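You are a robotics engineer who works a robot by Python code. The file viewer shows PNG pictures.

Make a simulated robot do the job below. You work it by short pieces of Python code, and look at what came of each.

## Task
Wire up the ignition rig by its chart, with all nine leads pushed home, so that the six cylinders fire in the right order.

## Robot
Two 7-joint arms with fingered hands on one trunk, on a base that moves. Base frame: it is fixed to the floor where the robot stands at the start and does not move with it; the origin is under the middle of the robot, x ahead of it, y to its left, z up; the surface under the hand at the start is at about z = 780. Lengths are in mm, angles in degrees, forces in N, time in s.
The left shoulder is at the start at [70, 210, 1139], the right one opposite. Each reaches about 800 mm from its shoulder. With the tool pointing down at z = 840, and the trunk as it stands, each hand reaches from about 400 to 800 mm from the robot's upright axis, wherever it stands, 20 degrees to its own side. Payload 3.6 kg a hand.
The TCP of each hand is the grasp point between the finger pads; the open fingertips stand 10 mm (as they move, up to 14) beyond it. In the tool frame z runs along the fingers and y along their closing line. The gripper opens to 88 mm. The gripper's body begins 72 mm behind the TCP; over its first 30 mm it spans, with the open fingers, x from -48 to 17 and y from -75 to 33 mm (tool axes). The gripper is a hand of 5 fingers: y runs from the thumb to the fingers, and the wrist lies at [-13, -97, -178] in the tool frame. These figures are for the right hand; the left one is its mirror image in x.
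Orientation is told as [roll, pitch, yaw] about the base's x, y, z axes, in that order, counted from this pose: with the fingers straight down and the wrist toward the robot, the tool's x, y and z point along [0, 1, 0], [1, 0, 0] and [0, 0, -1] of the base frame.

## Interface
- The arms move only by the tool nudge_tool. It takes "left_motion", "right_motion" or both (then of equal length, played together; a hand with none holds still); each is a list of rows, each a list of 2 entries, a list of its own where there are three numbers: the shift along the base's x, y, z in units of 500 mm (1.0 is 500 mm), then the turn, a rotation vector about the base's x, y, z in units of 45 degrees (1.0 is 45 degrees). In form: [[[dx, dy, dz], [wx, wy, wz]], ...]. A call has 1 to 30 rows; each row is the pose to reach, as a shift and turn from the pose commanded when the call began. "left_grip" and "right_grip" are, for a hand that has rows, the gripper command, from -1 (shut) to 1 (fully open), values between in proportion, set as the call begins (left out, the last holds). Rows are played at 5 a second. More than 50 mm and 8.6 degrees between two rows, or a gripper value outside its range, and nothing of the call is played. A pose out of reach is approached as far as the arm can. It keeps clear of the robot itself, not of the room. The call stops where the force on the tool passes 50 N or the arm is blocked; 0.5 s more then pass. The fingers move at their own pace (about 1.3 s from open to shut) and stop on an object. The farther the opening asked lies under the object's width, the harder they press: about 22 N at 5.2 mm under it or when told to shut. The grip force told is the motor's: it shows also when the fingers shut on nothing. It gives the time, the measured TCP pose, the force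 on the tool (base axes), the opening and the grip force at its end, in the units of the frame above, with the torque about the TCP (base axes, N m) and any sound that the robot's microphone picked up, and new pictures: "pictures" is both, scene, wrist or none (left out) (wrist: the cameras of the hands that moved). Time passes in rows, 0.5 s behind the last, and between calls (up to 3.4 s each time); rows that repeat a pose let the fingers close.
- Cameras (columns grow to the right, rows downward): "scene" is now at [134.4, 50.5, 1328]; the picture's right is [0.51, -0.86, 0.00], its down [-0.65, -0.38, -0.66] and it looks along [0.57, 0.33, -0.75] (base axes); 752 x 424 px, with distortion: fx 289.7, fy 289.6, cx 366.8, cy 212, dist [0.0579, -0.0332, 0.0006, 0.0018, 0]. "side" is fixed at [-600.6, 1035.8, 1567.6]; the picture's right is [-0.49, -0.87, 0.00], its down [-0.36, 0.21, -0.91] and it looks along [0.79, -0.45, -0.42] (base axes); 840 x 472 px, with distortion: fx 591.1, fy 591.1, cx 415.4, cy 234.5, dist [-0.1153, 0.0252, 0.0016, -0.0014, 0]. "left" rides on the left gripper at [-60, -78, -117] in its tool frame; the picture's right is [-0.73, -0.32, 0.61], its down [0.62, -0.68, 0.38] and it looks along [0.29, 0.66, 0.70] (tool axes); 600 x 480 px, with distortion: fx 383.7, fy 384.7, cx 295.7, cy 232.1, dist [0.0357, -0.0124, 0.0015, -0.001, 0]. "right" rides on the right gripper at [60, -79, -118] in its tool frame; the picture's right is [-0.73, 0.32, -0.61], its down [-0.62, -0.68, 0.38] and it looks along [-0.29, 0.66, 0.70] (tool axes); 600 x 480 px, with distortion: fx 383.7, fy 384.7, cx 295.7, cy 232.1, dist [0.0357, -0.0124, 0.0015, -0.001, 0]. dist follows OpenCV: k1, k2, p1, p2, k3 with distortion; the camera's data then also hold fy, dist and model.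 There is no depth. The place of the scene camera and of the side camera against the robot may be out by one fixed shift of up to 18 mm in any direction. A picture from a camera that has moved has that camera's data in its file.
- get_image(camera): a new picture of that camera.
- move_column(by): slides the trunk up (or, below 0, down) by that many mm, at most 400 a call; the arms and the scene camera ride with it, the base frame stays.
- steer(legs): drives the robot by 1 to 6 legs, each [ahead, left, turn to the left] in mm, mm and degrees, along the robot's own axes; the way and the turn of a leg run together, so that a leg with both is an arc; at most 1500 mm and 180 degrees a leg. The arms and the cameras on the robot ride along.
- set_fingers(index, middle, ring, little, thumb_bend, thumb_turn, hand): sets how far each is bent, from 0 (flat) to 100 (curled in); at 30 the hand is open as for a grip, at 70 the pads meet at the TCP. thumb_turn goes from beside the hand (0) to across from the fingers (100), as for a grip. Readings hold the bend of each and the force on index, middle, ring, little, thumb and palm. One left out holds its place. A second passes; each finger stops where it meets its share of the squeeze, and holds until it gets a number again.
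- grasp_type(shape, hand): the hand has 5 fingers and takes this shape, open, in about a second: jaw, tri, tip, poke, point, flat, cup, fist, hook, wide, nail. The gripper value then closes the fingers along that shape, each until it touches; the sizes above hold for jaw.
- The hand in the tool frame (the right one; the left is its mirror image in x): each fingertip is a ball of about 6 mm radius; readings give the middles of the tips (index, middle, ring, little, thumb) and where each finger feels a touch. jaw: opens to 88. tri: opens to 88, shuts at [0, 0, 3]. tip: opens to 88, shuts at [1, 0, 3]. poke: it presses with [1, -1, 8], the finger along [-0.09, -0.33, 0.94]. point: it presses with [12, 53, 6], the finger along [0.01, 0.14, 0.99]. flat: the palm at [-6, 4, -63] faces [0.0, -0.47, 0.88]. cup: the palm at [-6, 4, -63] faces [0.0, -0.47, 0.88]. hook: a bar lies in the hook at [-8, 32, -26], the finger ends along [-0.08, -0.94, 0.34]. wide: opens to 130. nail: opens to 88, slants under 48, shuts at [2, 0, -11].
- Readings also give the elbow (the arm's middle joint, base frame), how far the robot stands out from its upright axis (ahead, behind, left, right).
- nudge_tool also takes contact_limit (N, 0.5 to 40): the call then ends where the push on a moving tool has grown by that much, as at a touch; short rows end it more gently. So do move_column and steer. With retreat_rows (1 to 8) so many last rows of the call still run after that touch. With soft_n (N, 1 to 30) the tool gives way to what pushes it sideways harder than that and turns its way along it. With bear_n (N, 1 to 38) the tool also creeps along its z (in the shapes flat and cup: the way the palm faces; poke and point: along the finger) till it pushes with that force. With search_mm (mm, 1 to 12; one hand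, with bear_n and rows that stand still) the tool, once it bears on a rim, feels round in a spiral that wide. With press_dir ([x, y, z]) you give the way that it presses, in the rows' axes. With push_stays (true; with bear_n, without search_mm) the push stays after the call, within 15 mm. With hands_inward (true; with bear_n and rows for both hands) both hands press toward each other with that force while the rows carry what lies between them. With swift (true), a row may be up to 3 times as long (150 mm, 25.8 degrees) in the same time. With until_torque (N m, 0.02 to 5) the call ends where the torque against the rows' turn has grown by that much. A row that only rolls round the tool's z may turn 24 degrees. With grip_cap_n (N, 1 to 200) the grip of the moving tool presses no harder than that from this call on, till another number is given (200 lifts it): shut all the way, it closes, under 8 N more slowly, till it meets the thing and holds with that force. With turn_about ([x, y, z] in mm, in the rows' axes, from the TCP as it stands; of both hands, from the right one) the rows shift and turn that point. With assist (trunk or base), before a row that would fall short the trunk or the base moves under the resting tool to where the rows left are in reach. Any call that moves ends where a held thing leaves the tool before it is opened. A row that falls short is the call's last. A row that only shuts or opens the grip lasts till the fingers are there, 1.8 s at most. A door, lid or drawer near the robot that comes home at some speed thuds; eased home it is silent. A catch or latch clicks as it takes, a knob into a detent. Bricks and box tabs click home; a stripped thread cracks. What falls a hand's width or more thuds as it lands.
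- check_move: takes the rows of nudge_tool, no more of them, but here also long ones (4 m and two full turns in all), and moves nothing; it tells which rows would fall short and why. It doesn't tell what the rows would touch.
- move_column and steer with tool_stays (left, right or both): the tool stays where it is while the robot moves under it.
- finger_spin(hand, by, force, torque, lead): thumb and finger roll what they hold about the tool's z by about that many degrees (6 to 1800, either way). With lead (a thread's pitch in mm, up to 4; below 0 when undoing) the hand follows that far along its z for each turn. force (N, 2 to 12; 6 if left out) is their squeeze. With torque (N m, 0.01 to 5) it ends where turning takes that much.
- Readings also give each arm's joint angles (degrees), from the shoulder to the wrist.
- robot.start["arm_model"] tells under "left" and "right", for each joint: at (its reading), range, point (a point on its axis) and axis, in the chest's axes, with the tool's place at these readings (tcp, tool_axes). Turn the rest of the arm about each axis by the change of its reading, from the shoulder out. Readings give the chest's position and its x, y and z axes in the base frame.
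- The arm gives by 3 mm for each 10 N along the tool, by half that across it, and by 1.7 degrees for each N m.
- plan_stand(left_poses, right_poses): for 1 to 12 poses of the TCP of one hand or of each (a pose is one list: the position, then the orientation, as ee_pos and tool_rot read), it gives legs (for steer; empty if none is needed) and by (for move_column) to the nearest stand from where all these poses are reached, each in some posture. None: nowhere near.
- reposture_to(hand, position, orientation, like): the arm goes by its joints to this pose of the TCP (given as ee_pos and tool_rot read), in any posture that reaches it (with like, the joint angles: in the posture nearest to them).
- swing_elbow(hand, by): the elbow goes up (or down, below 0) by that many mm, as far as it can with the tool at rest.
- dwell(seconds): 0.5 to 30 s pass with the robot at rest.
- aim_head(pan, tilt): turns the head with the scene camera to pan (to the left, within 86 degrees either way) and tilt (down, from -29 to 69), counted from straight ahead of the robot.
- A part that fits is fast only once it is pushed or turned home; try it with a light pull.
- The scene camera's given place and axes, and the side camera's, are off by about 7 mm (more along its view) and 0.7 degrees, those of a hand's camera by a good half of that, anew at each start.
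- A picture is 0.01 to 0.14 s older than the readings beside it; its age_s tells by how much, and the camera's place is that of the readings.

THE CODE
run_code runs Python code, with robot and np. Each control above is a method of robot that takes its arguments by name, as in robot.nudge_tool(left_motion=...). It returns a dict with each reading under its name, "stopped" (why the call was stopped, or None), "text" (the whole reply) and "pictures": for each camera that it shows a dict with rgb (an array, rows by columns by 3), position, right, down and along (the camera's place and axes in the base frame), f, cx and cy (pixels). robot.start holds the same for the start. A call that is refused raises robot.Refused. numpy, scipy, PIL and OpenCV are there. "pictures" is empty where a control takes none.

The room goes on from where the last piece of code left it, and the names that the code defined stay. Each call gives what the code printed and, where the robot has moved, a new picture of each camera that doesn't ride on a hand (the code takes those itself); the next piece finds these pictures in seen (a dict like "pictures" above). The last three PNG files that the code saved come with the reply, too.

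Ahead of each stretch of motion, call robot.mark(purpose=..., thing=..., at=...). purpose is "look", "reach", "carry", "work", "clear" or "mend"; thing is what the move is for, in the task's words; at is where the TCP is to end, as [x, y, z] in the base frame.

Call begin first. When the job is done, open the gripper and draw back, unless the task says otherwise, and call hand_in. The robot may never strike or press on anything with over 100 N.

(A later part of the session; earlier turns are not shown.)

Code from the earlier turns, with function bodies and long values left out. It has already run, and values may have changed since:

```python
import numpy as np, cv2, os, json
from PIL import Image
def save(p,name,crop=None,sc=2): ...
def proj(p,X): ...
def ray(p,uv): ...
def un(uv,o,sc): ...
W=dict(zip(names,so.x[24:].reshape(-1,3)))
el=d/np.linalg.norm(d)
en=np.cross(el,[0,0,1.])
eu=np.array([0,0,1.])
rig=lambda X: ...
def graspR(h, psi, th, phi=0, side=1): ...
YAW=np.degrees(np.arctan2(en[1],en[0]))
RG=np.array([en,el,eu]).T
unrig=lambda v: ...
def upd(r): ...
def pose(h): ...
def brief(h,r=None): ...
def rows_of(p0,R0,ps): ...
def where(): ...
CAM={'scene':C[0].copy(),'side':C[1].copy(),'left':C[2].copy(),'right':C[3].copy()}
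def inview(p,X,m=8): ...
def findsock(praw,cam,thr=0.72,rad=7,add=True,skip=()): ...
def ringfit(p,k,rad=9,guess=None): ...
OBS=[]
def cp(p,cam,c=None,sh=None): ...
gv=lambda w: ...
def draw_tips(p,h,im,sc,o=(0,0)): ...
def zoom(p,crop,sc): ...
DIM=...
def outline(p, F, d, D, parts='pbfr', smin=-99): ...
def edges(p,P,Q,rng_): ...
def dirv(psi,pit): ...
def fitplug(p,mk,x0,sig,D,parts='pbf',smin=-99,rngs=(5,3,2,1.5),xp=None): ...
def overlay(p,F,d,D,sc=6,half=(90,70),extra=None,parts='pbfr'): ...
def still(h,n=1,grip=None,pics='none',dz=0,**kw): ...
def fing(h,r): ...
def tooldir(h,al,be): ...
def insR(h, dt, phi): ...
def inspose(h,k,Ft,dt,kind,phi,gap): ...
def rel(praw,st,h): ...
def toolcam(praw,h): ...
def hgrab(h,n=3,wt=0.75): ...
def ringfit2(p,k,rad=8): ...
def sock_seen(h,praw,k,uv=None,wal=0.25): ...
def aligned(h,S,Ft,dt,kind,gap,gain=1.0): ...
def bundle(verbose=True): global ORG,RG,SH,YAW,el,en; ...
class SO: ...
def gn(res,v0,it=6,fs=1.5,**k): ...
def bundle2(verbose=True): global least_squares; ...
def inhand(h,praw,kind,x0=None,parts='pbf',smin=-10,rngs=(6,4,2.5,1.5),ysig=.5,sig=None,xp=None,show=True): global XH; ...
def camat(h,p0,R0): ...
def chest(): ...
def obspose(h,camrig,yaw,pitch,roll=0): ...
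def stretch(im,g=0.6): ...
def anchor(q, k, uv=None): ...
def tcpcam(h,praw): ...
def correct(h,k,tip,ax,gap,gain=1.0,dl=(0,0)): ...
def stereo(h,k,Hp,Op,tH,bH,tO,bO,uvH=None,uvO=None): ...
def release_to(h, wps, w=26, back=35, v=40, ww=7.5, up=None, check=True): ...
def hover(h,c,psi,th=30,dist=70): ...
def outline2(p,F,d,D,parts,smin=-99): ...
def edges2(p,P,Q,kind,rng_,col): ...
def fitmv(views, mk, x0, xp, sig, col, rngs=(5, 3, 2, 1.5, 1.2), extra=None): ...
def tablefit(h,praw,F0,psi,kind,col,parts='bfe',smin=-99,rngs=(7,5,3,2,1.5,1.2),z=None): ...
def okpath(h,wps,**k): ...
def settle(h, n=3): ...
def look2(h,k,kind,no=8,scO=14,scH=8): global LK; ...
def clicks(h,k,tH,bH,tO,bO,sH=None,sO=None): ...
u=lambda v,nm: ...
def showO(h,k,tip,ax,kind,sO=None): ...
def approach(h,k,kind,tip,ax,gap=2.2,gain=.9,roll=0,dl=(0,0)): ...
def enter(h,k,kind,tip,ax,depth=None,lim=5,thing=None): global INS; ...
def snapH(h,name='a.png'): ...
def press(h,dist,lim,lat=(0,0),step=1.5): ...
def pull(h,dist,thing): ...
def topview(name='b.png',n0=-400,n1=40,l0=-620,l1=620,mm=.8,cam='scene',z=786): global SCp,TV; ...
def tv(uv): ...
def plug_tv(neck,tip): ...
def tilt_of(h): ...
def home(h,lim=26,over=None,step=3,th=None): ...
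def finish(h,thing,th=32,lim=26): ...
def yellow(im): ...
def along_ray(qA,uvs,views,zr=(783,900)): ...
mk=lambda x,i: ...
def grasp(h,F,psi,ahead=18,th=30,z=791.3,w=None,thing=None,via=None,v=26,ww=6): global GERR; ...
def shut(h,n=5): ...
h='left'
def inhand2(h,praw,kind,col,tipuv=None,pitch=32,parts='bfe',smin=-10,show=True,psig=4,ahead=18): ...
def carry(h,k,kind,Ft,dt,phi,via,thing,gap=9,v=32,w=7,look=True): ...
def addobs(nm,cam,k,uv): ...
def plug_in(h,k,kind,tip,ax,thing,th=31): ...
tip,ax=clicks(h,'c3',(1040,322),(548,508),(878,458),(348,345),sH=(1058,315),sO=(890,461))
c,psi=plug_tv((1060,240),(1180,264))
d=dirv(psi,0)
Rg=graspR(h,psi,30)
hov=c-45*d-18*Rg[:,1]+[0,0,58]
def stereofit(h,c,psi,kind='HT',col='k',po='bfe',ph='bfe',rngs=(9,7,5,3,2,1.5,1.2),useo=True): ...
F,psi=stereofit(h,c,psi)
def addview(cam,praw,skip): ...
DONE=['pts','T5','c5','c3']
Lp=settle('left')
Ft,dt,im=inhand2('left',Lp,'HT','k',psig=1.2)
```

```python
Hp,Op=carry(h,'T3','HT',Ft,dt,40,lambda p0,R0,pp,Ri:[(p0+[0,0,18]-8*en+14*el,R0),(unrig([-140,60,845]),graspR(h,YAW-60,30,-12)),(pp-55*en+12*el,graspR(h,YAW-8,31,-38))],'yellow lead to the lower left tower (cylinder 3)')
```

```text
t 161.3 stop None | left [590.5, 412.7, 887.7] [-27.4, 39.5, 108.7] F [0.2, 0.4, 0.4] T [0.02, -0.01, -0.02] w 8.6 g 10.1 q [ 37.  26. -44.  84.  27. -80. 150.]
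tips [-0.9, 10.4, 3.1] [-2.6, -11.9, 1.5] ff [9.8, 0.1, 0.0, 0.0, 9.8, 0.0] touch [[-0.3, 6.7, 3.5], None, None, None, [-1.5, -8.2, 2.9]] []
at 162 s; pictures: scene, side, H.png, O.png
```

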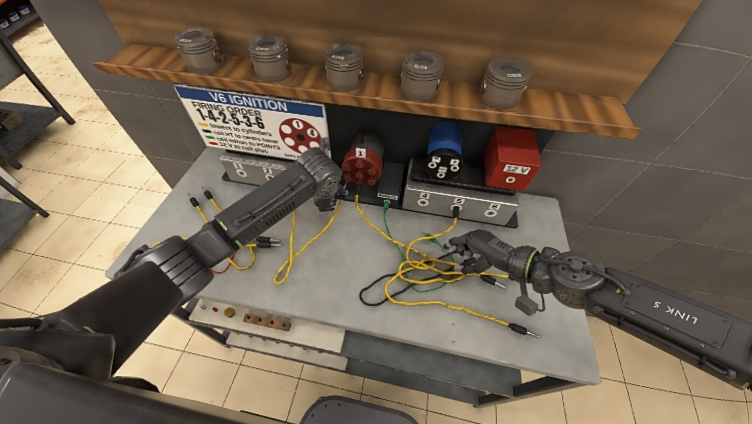

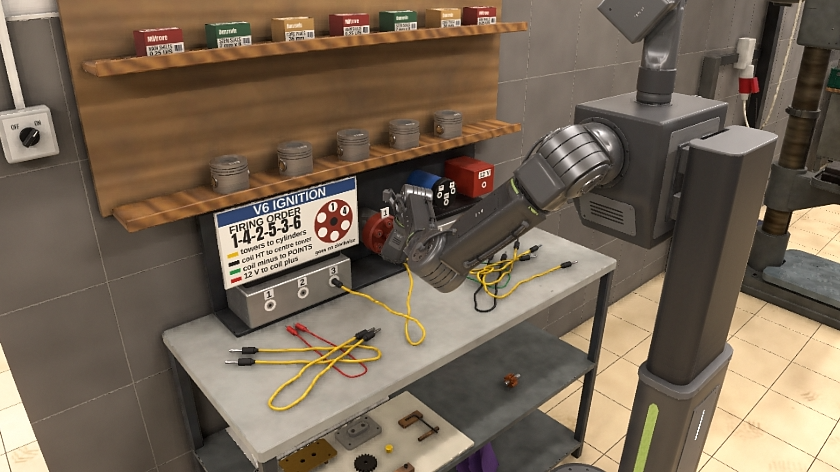

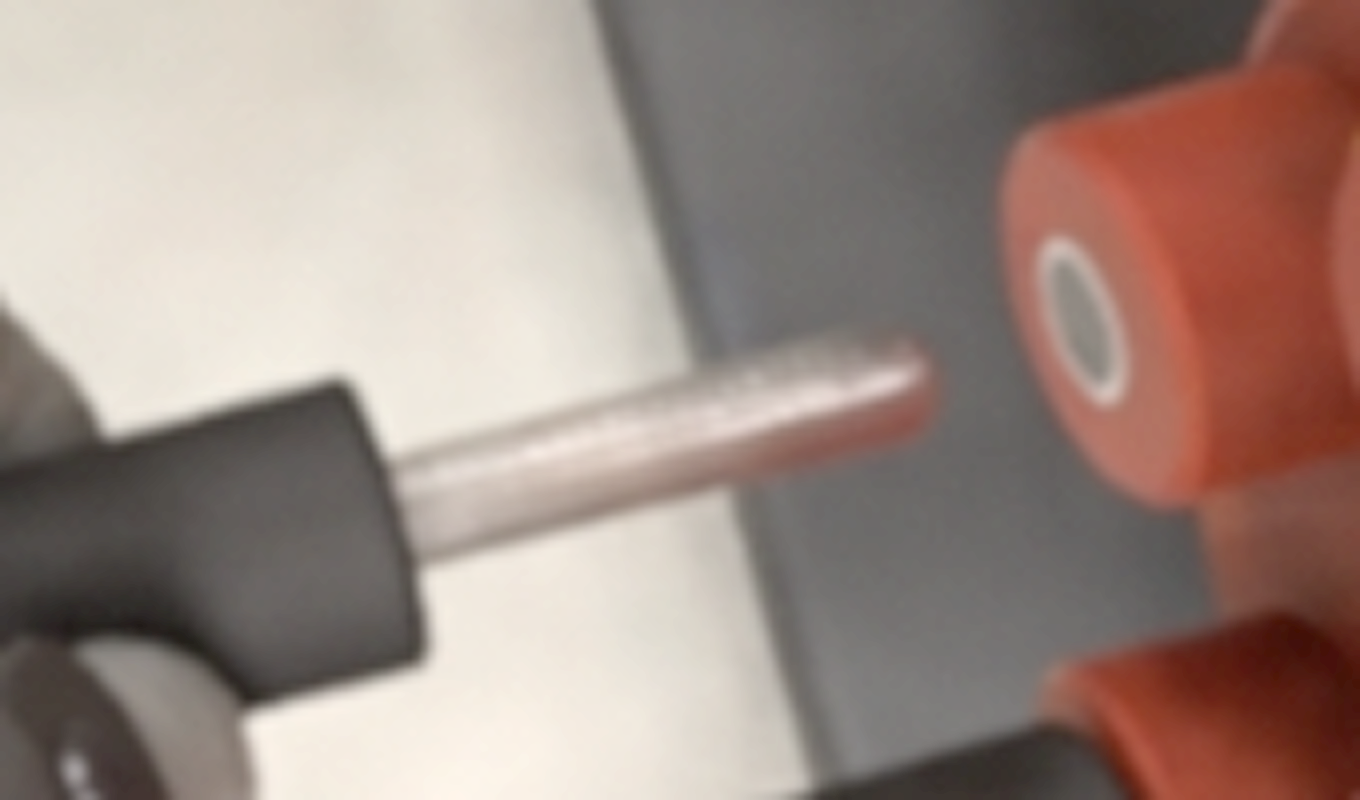

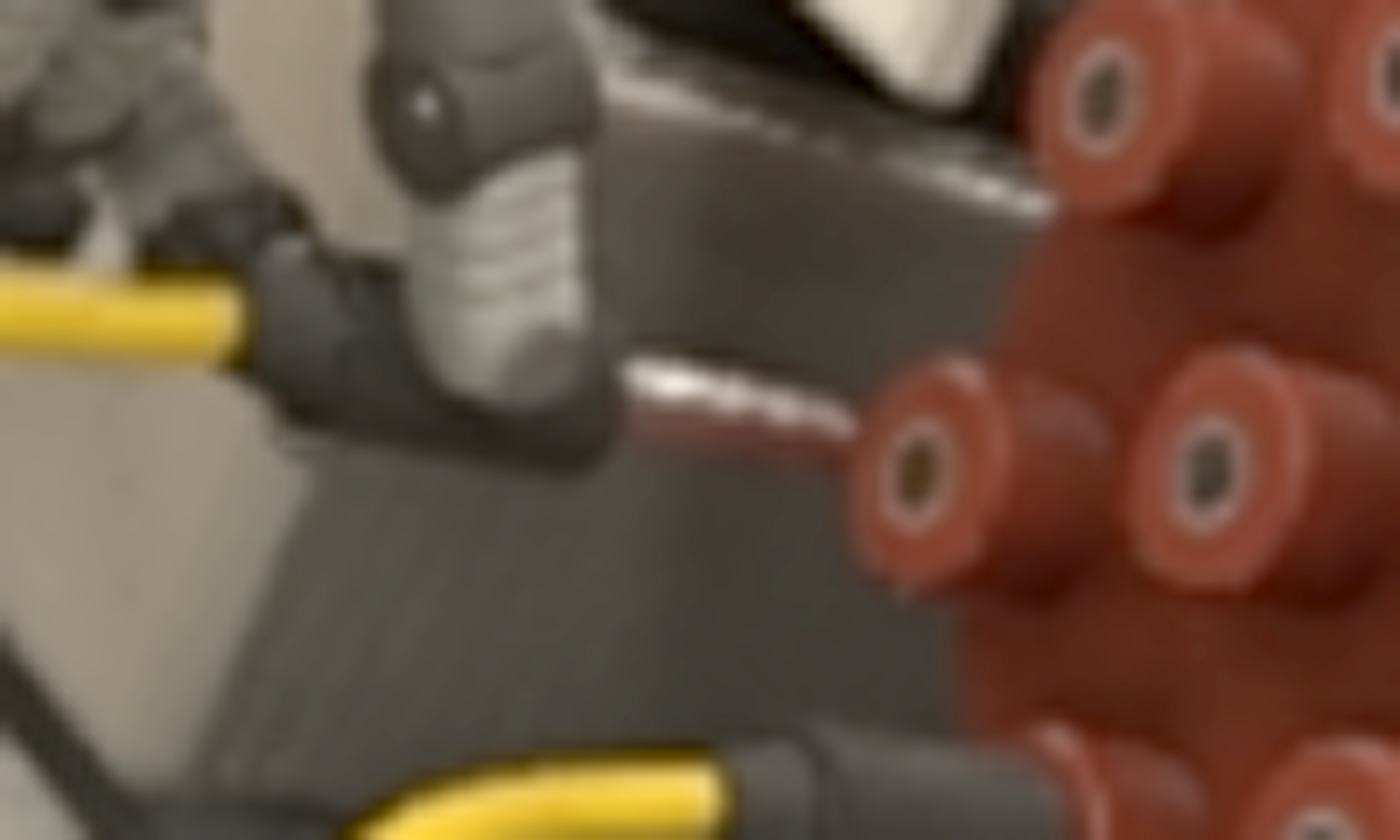

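```python
for f in ('H.png','O.png'):
    Image.open(f).copy().save(f)
```

```text
at 162 s; pictures: H.png, O.png
```

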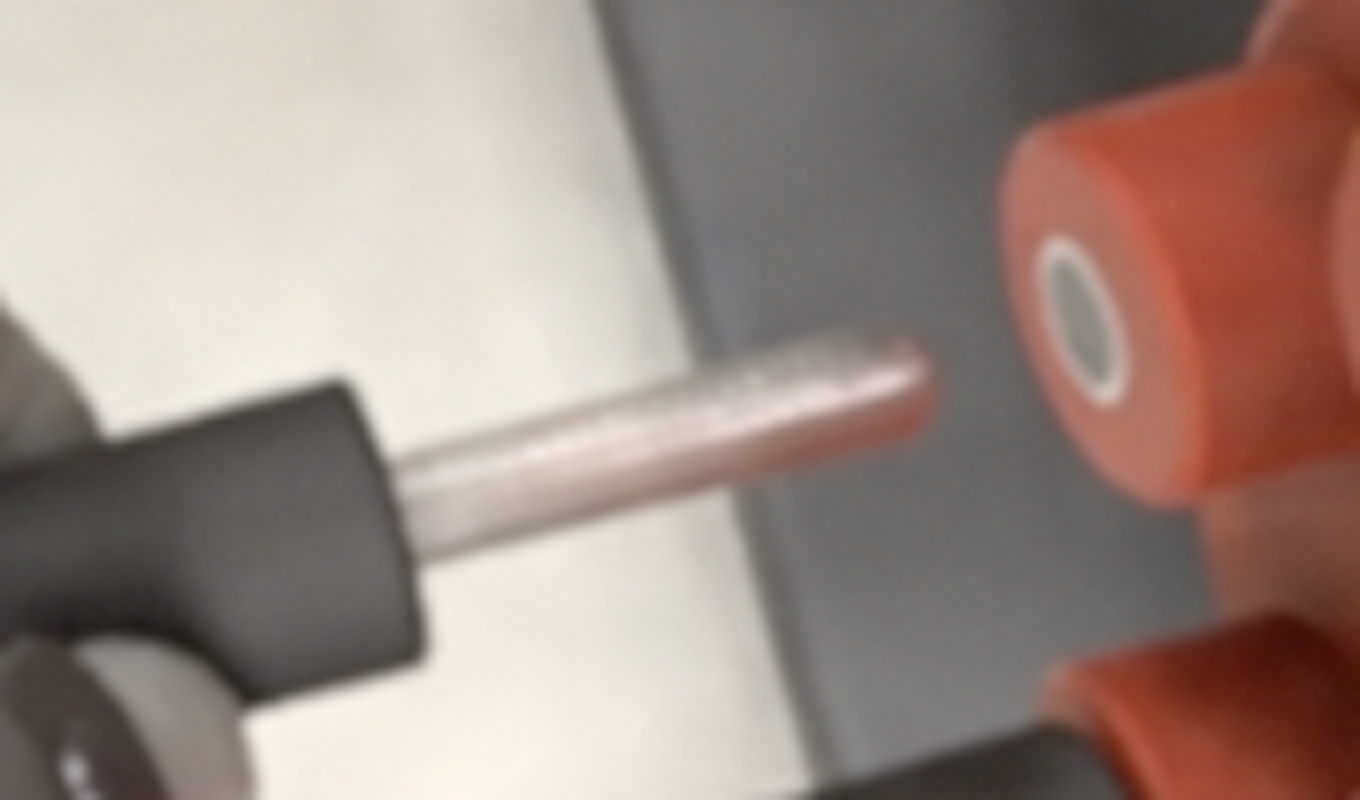

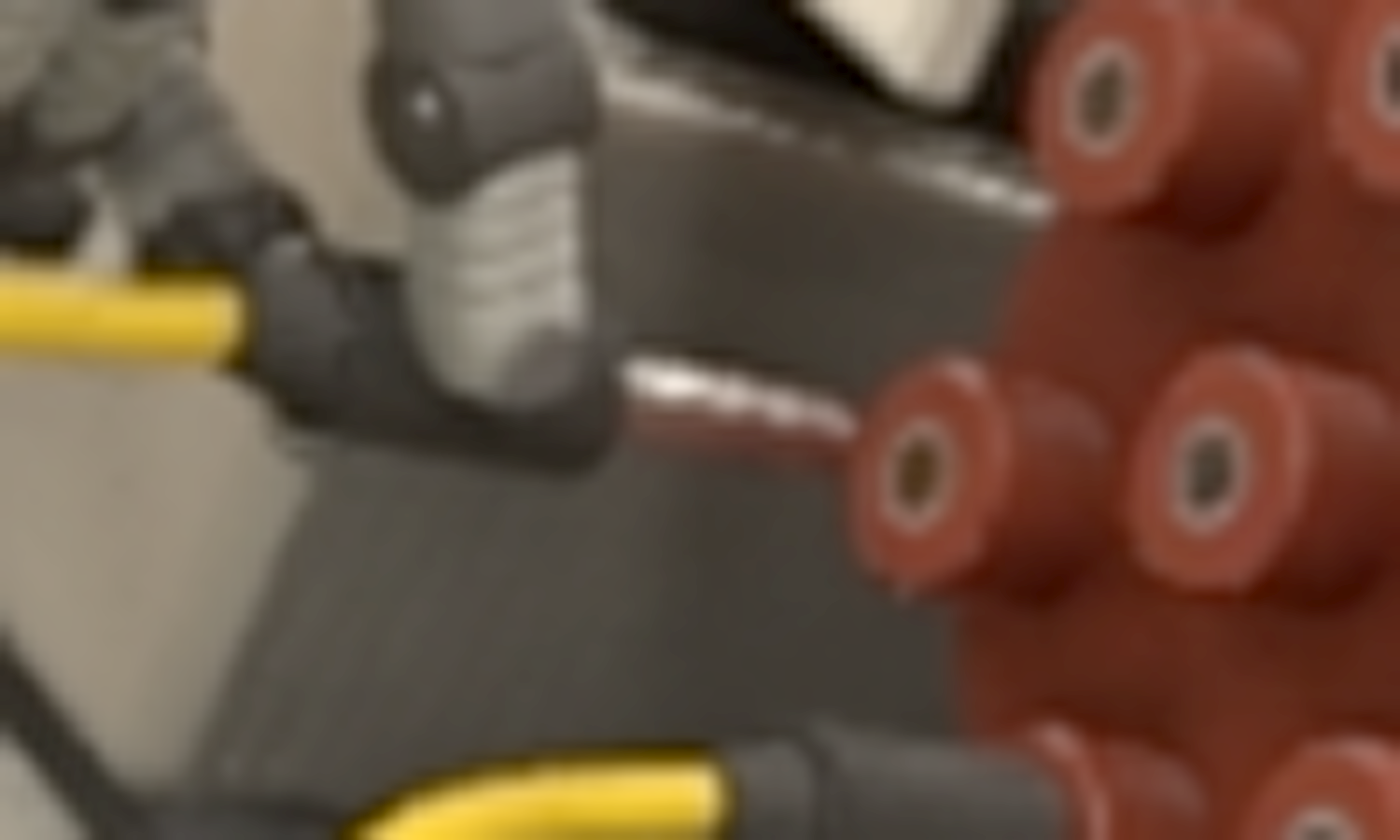

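```python
h='left'
tip,ax=clicks(h,'T3',(942,378),(410,515),(862,436),(245,325),sH=(1083,322),sO=(915,475))
```

```text
anchor shifts [ 0.3  1.  -0.1] [-0.7  0.3 -0.8] | tip-socket [-9.1 -0.4  2.6] axis l,z [-0.8  2.8] obs px resid [-0.6 -0.1]
tool tip [-42.1  -7.5  27.6] pitch 30.3 yaw -7.9
at 162 s; pictures: none, as the robot has not moved
```

```python
robot.mark(purpose='carry',thing='yellow lead to the lower left tower',at=(pose(h)[0]+7*en-2.6*eu).tolist())
_=approach(h,'T3','HT',tip,ax,gap=2.2,gain=0.3)
```

```text
t 163.4 stop None | left [598.7, 414.6, 886.0] [-26.7, 39.4, 109.6] F [-0.3, 0.3, 0.4] T [0.0, -0.04, -0.01] w 8.5 g 9.9 q [ 38.  24. -44.  81.  27. -80. 150.]
tips [-0.9, 10.4, 3.1] [-0.7, -12.4, 2.4] ff [9.9, 0.1, 0.0, 0.0, 9.8, 0.1] touch [[-0.5, 6.5, 4.3], None, None, None, [-1.9, -8.4, 2.4]] []
tracking [1.6 0.  0.1]
at 166 s; pictures: scene, side, H.png, O.png
```

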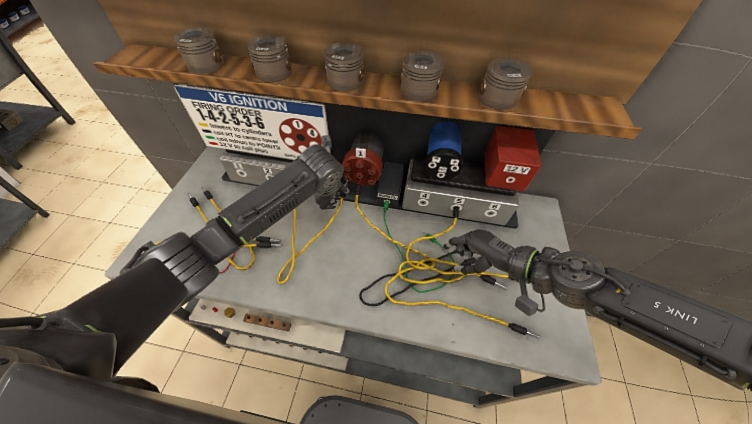

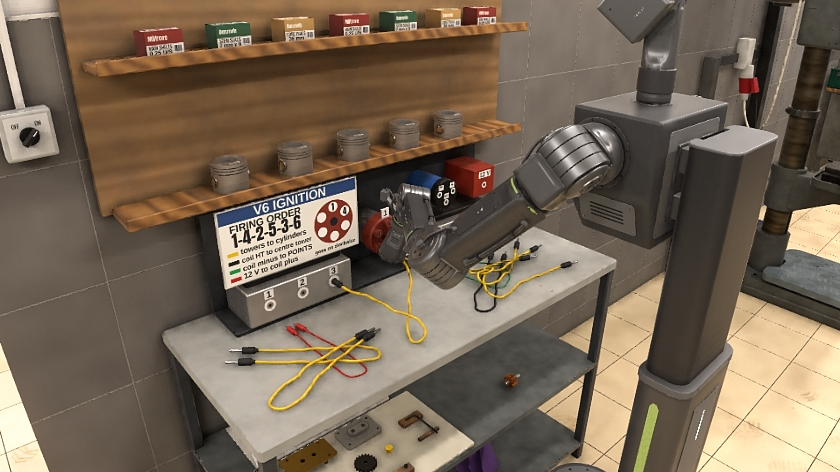

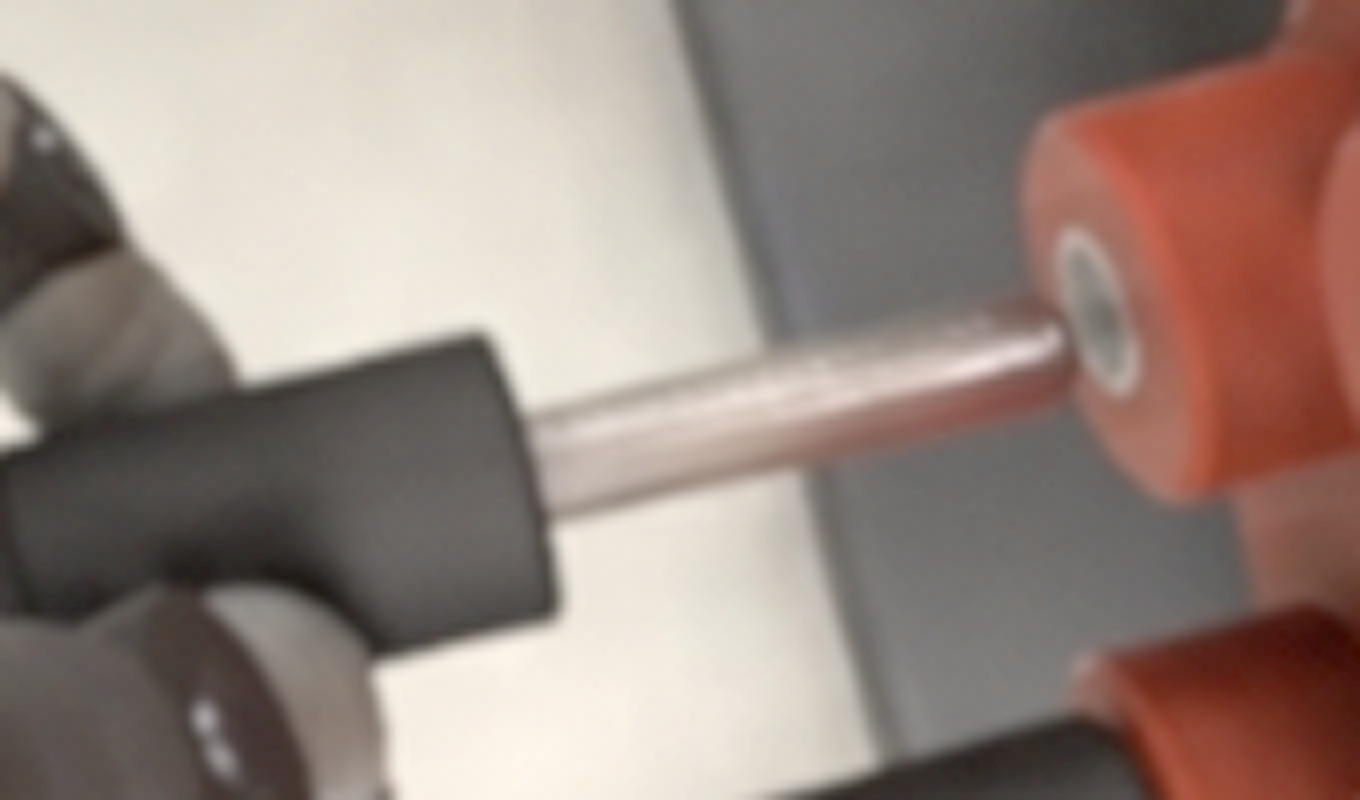

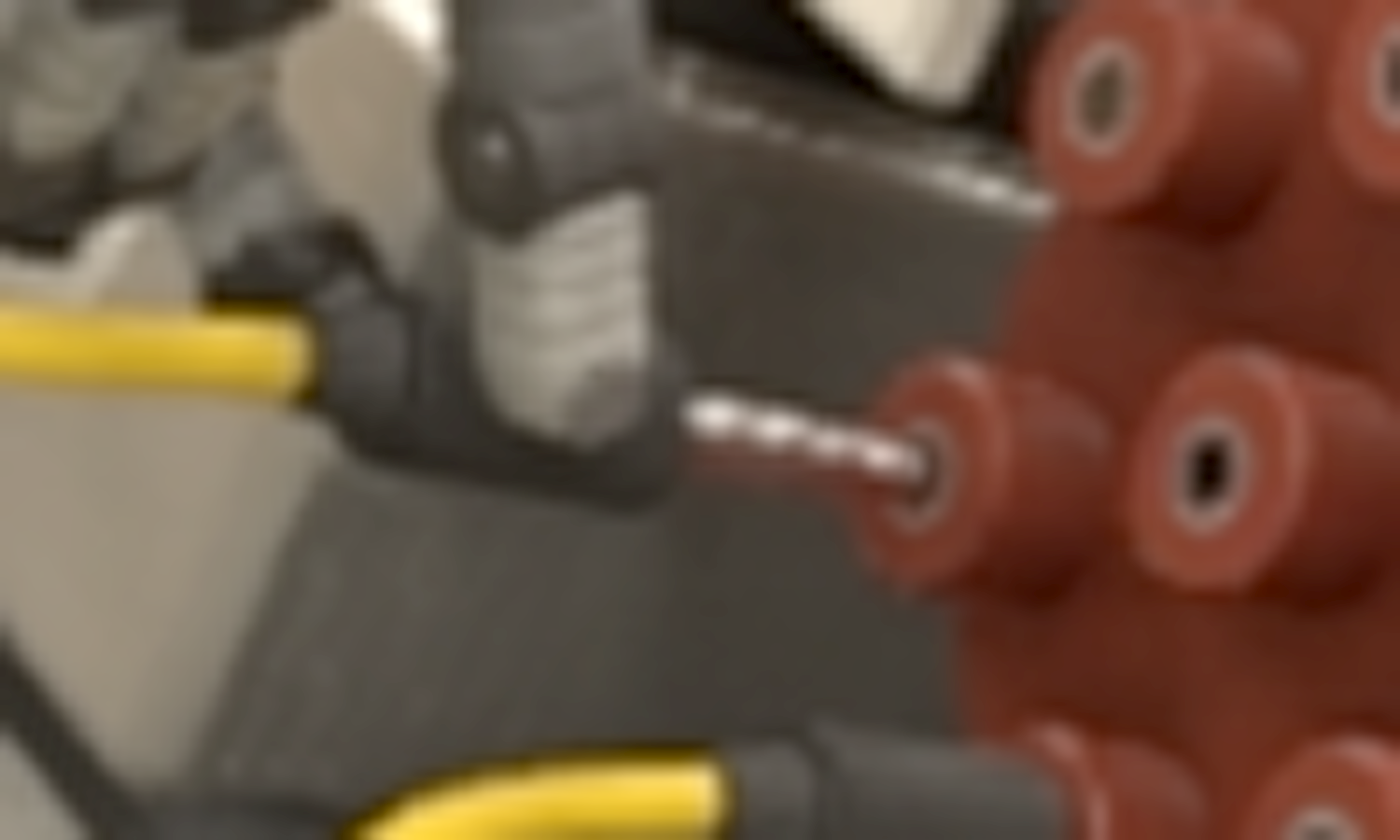

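```python
tip,ax=clicks(h,'T3',(1075,342),(545,470),(925,472),(312,355),sH=(1098,310),sO=(915,475))
```

```text
anchor shifts [-0.4  0.5 -0.2] [-0.8  0.4 -0.8] | tip-socket [-1.9 -1.2  0.9] axis l,z [-1.2  2.3] obs px resid [-1.1 -0.2]
tool tip [-41.4  -8.5  27.2] pitch 30.8 yaw -8.6
at 166 s; pictures: none, as the robot has not moved
```

```python
r=plug_in(h,'T3','HT',tip,ax,'yellow lead into the lower left tower')
```

```text
t 168.4 stop stopped in row 7 (left hand): the force on the tool changed by as much as was asked; the commanded pose now lies on the row's line, as far along as the tool got | left [601.1, 416.3, 884.8] [-26.5, 39.3, 109.8] F [-4.4, 0.0, -0.4] T [-0.03, 0.0, 0.0] w 6.6 g 19.7 q [ 39.  25. -45.  79.  28. -79. 150.]
tips [-0.9, 10.4, 3.1] [0.0, -10.7, 2.4] ff [19.7, 0.0, 0.2, 0.0, 19.2, 0.0] touch [[0.1, 7.2, 2.6], None, None, None, [-1.2, -8.4, 2.3]] []
depth 0.8 to home [29.2 -0.9  2.1] F rig [-4.3  0.9 -0.4]
NOT ENTERED
at 168 s; pictures: scene, side, a.png
```

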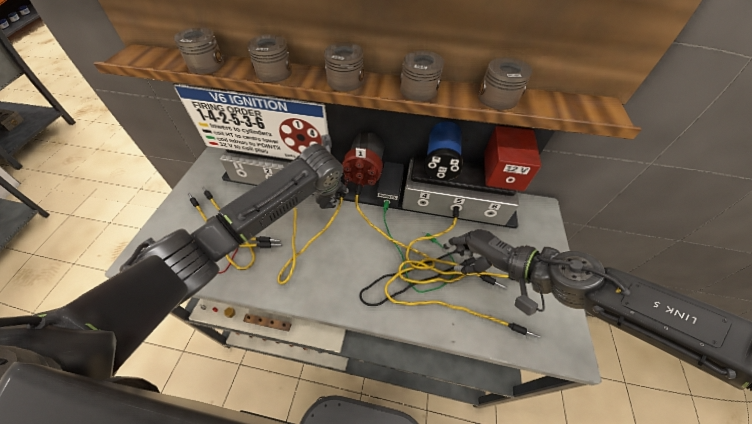

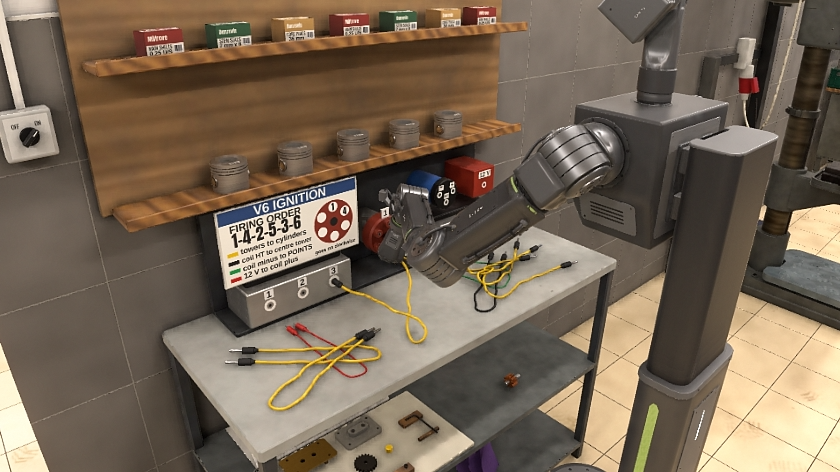

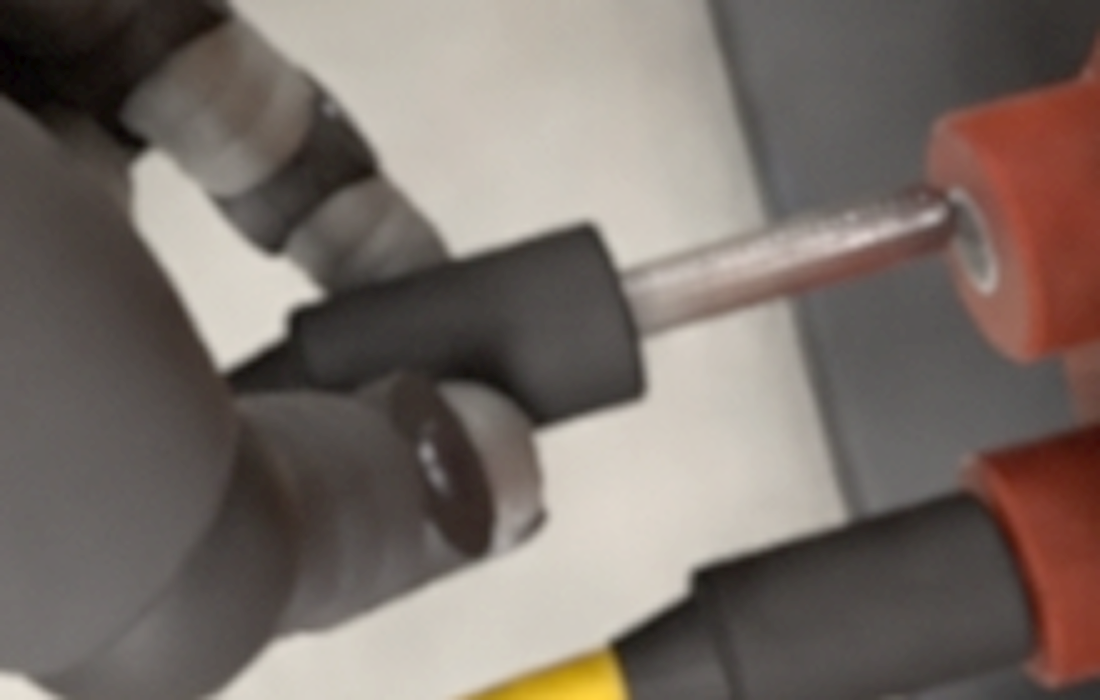

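```python
_=look2(h,'T3','HT')
```

```text
at 168 s; pictures: H.png, O.png
```

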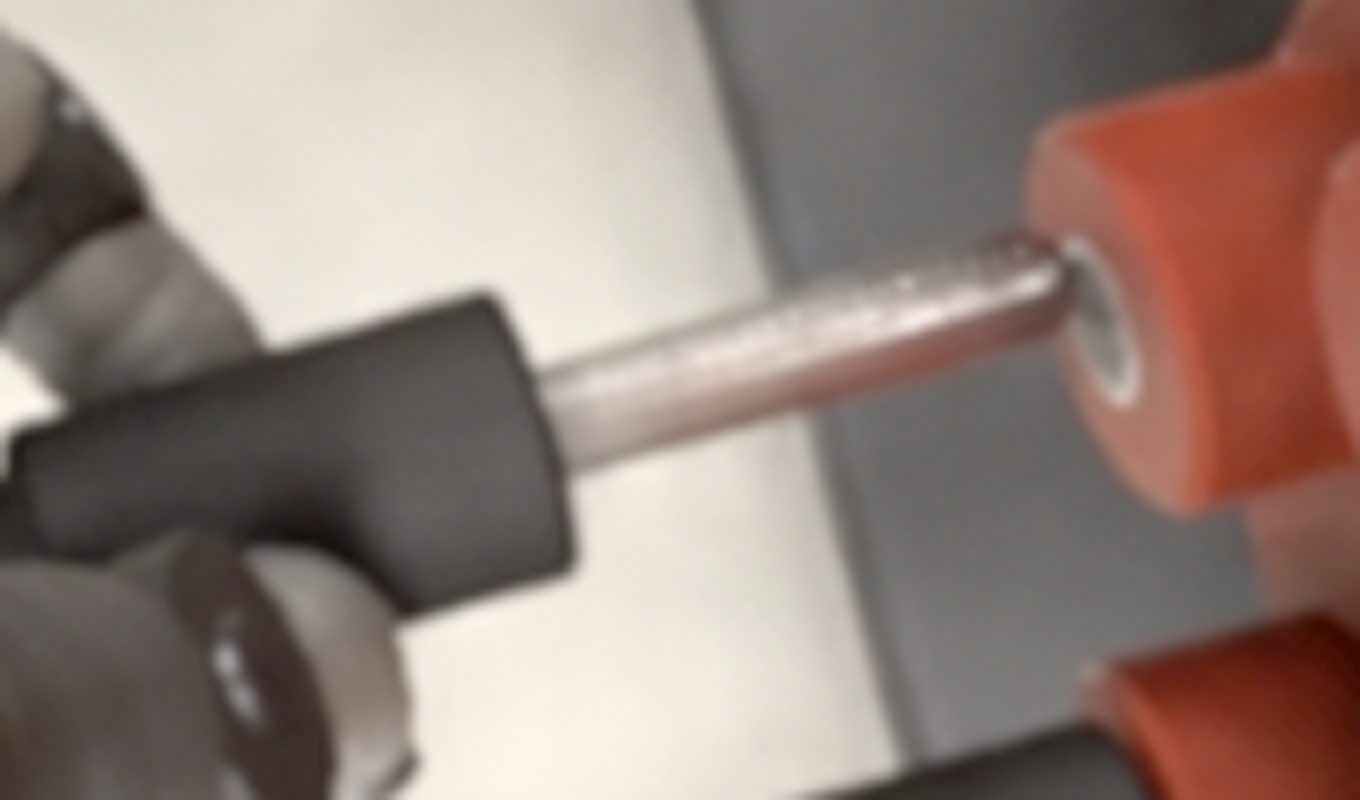

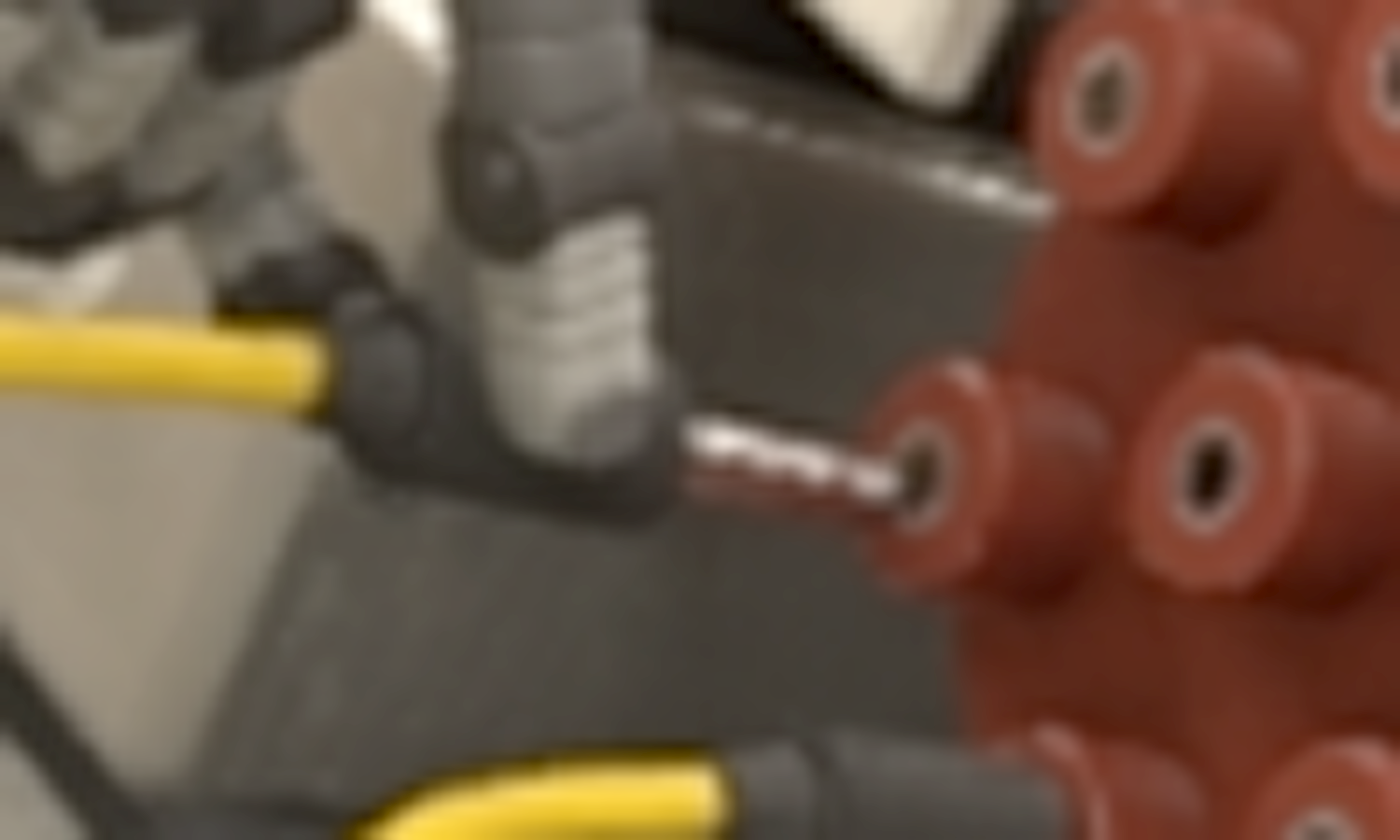

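```python
tip,ax=clicks(h,'T3',(1074,280),(560,422),(905,497),(328,372),sH=(1101,323),sO=(915,475))
def onface(h,k,nm,t,s,n0=0):
    hh=h if nm=='H' else ('left' if h=='right' else 'right')
    u=lambda v:un(v,LK[nm][1],LK[nm][2]); q,sh=anchor(tcpcam(hh,LK[nm][0]),k,u(s)); v=ray(q,u(t)); P=q['position']+v*((W[k]+n0*en-q['position'])@en)/(v@en)
    print(nm,'on face',RG.T@(P-W[k]),'ray',RG.T@v); return P
for n0 in (0,-.5,-1):
    onface(h,'T3','H',(1074,280),(1101,323),n0); onface(h,'T3','O',(905,497),(915,475),n0)
```

```text
anchor shifts [ 0.   1.2 -0.2] [-0.6  0.2 -0.8] | tip-socket [ 0.2  2.  -3.1] axis l,z [0.4 0.3] obs px resid [-1.  -0.2]
tool tip [-40.2  -5.7  27.9] pitch 31.3 yaw -6.2
H on face [ 0.   2.1 -2.5] ray [ 0.3 -0.1 -0.9]
O on face [-0.  -0.1 -2.2] ray [ 0.6  0.7 -0.3]
H on face [-0.5  2.4 -0.9] ray [ 0.3 -0.1 -0.9]
O on face [-0.5 -0.7 -2. ] ray [ 0.6  0.7 -0.3]
H on face [-1.   2.6  0.8] ray [ 0.3 -0.1 -0.9]
O on face [-1.  -1.2 -1.8] ray [ 0.6  0.7 -0.3]
at 168 s; pictures: none, as the robot has not moved
```

```python
tip=W['T3']+2.1*el-2.3*eu+0.6*en
robot.mark(purpose='mend',thing='yellow lead at the lower left tower',at=(pose(h)[0]-2.5*en-2.1*el+2.3*eu).tolist())
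p0,R0=pose(h); ps=[(p0-2*en,R0),(p0-2.6*en-1.2*el+1.3*eu,R0),(p0-2.6*en-2.1*el+2.3*eu,R0),(p0-2.6*en-2.1*el+2.3*eu,R0)]
r=upd(robot.nudge_tool(left_motion=rows_of(p0,R0,ps))); brief(h); fing(h,r); print(RG.T@(pose(h)[0]-p0))
_=look2(h,'T3','HT')
```

```text
t 170.2 stop None | left [599.4, 415.1, 886.9] [-26.7, 39.5, 109.5] F [-0.3, 0.4, 0.1] T [-0.05, -0.02, -0.02] w 8.3 g 9.7 q [ 38.  25. -45.  80.  28. -80. 150.]
tips [-2.9, 8.8, 3.8] [-1.0, -12.8, 2.9] ff [10.0, 0.1, 0.1, 0.0, 9.9, 0.1] touch [[-1.0, 6.3, 3.1], None, None, None, [-1.0, -9.3, 3.1]] []
[-1.9 -0.8  2.1]
at 172 s; pictures: scene, side, H.png, O.png
```

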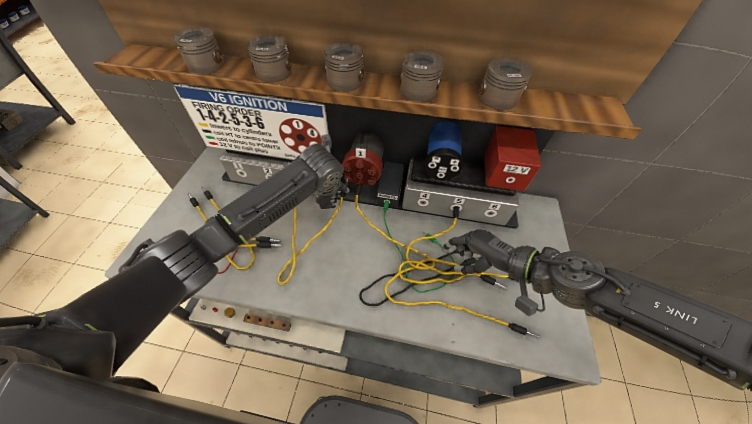

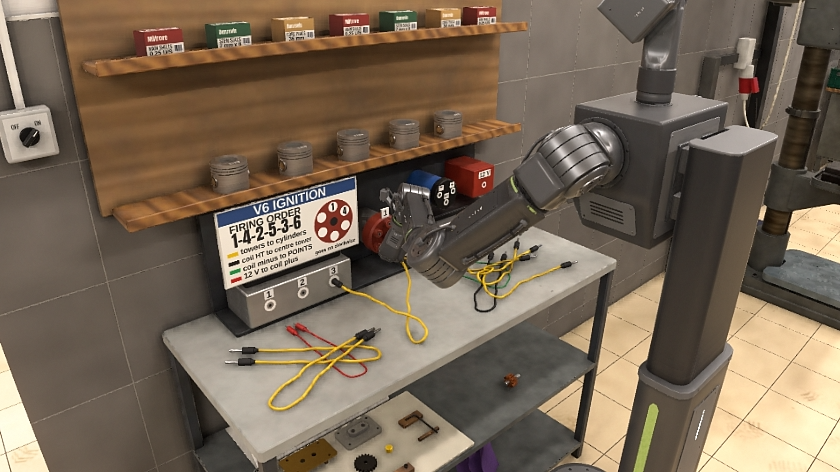

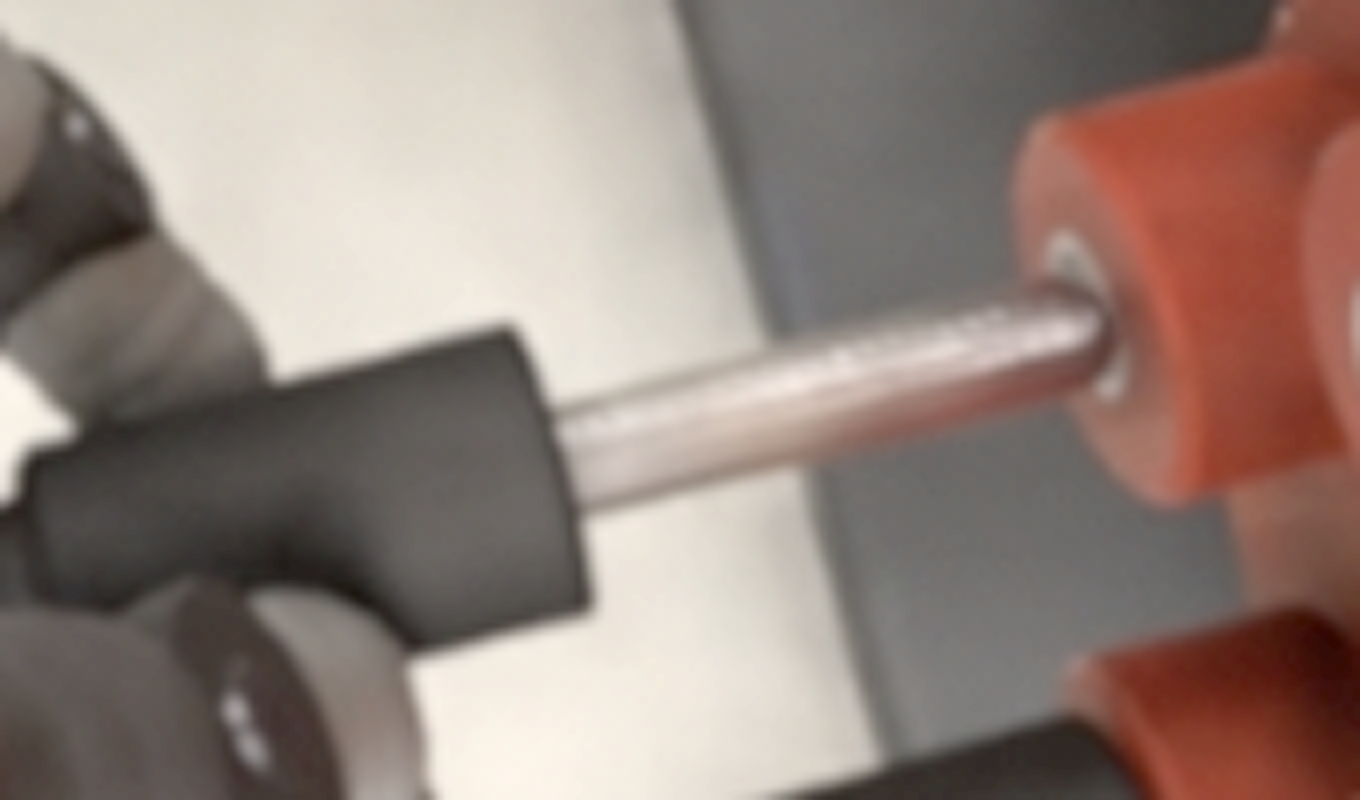

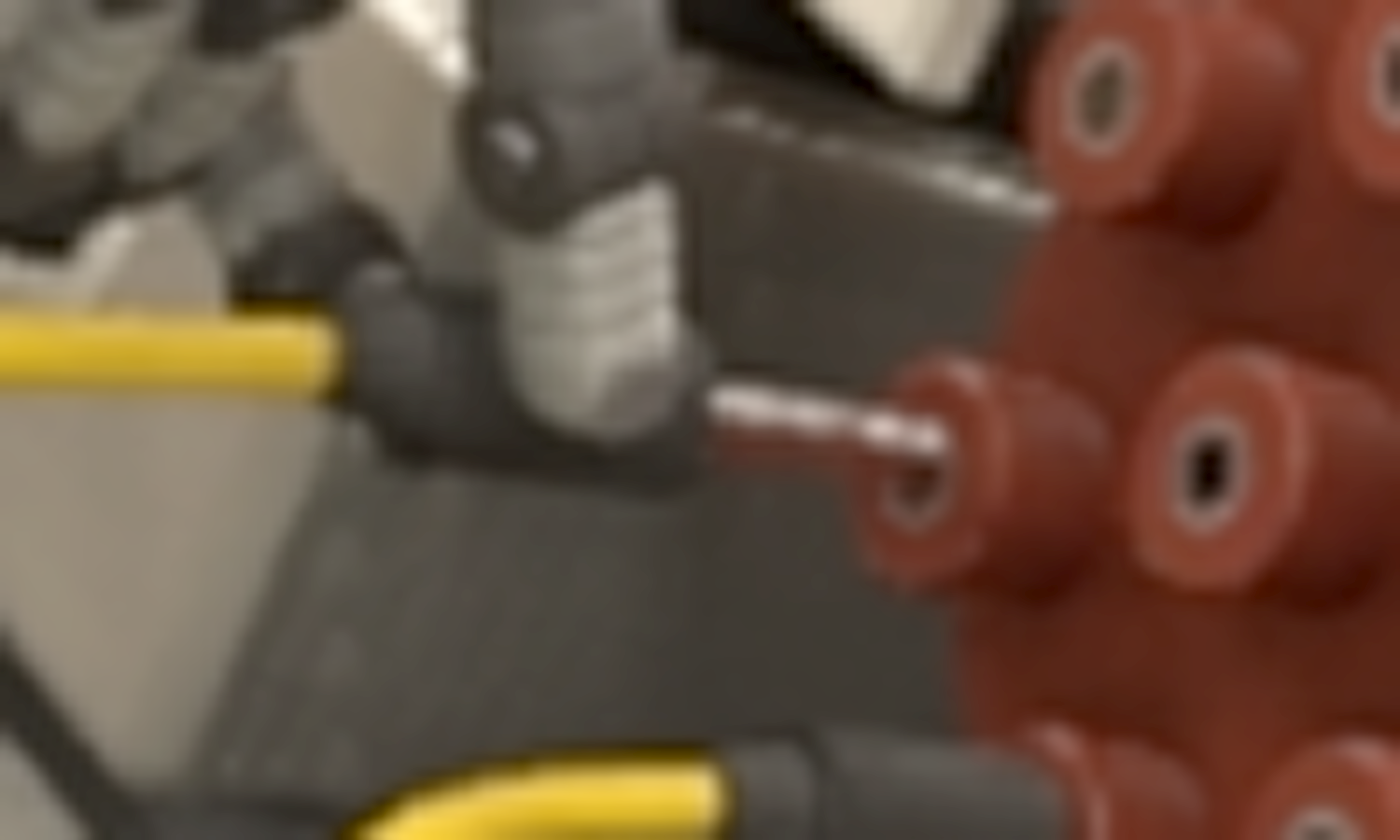

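```python
tip,ax=clicks(h,'T3',(1113,324),(575,462),(950,452),(340,358),sH=(1087,316),sO=(915,475))
for n0 in (0,-.5,-1):
    onface(h,'T3','H',(1113,324),(1087,316),n0); onface(h,'T3','O',(950,452),(915,475),n0)
```

```text
anchor shifts [ 0.1  0.8 -0.1] [-0.7  0.3 -0.8] | tip-socket [ 0.3 -0.3  2.9] axis l,z [-0.2  3.8] obs px resid [-1.3 -0.2]
tool tip [-42.7  -8.9  26.9] pitch 29.0 yaw -8.7
H on face [-0.  -0.1  3.7] ray [ 0.3 -0.2 -0.9]
O on face [-0.  -2.9  4. ] ray [ 0.6  0.7 -0.3]
H on face [-0.5  0.1  5.2] ray [ 0.3 -0.2 -0.9]
O on face [-0.5 -3.4  4.2] ray [ 0.6  0.7 -0.3]
H on face [-1.   0.4  6.7] ray [ 0.3 -0.2 -0.9]
O on face [-1.  -4.   4.4] ray [ 0.6  0.7 -0.3]
at 172 s; pictures: none, as the robot has not moved
```

```python
p0,R0=pose(h)
robot.mark(purpose='work',thing='yellow lead into the lower left tower',at=(p0+30*en).tolist())
ps=[(p0-.6*en-1.4*eu,R0),(p0-.8*en-2.5*eu+.1*el,R0),(p0-.8*en-2.5*eu+.1*el,R0)]
r=upd(robot.nudge_tool(left_motion=rows_of(p0,R0,ps))); brief(h); fing(h,r); print(RG.T@(pose(h)[0]-p0))
_=look2(h,'T3','HT')
```

```text
t 172.6 stop None | left [599.7, 414.4, 883.6] [-26.7, 39.3, 109.6] F [-0.2, 0.5, -1.3] T [0.02, -0.03, -0.05] w 8.6 g 9.9 q [ 38.  25. -45.  80.  27. -80. 150.]
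tips [-2.9, 8.8, 3.8] [-3.5, -12.6, 3.2] ff [10.2, 0.0, 0.1, 0.1, 9.9, 0.0] touch [[-2.1, 6.0, 2.5], None, None, None, [-4.6, -8.9, 2.9]] []
[ 0.2 -0.7 -3.3]
at 173 s; pictures: scene, side, H.png, O.png
```

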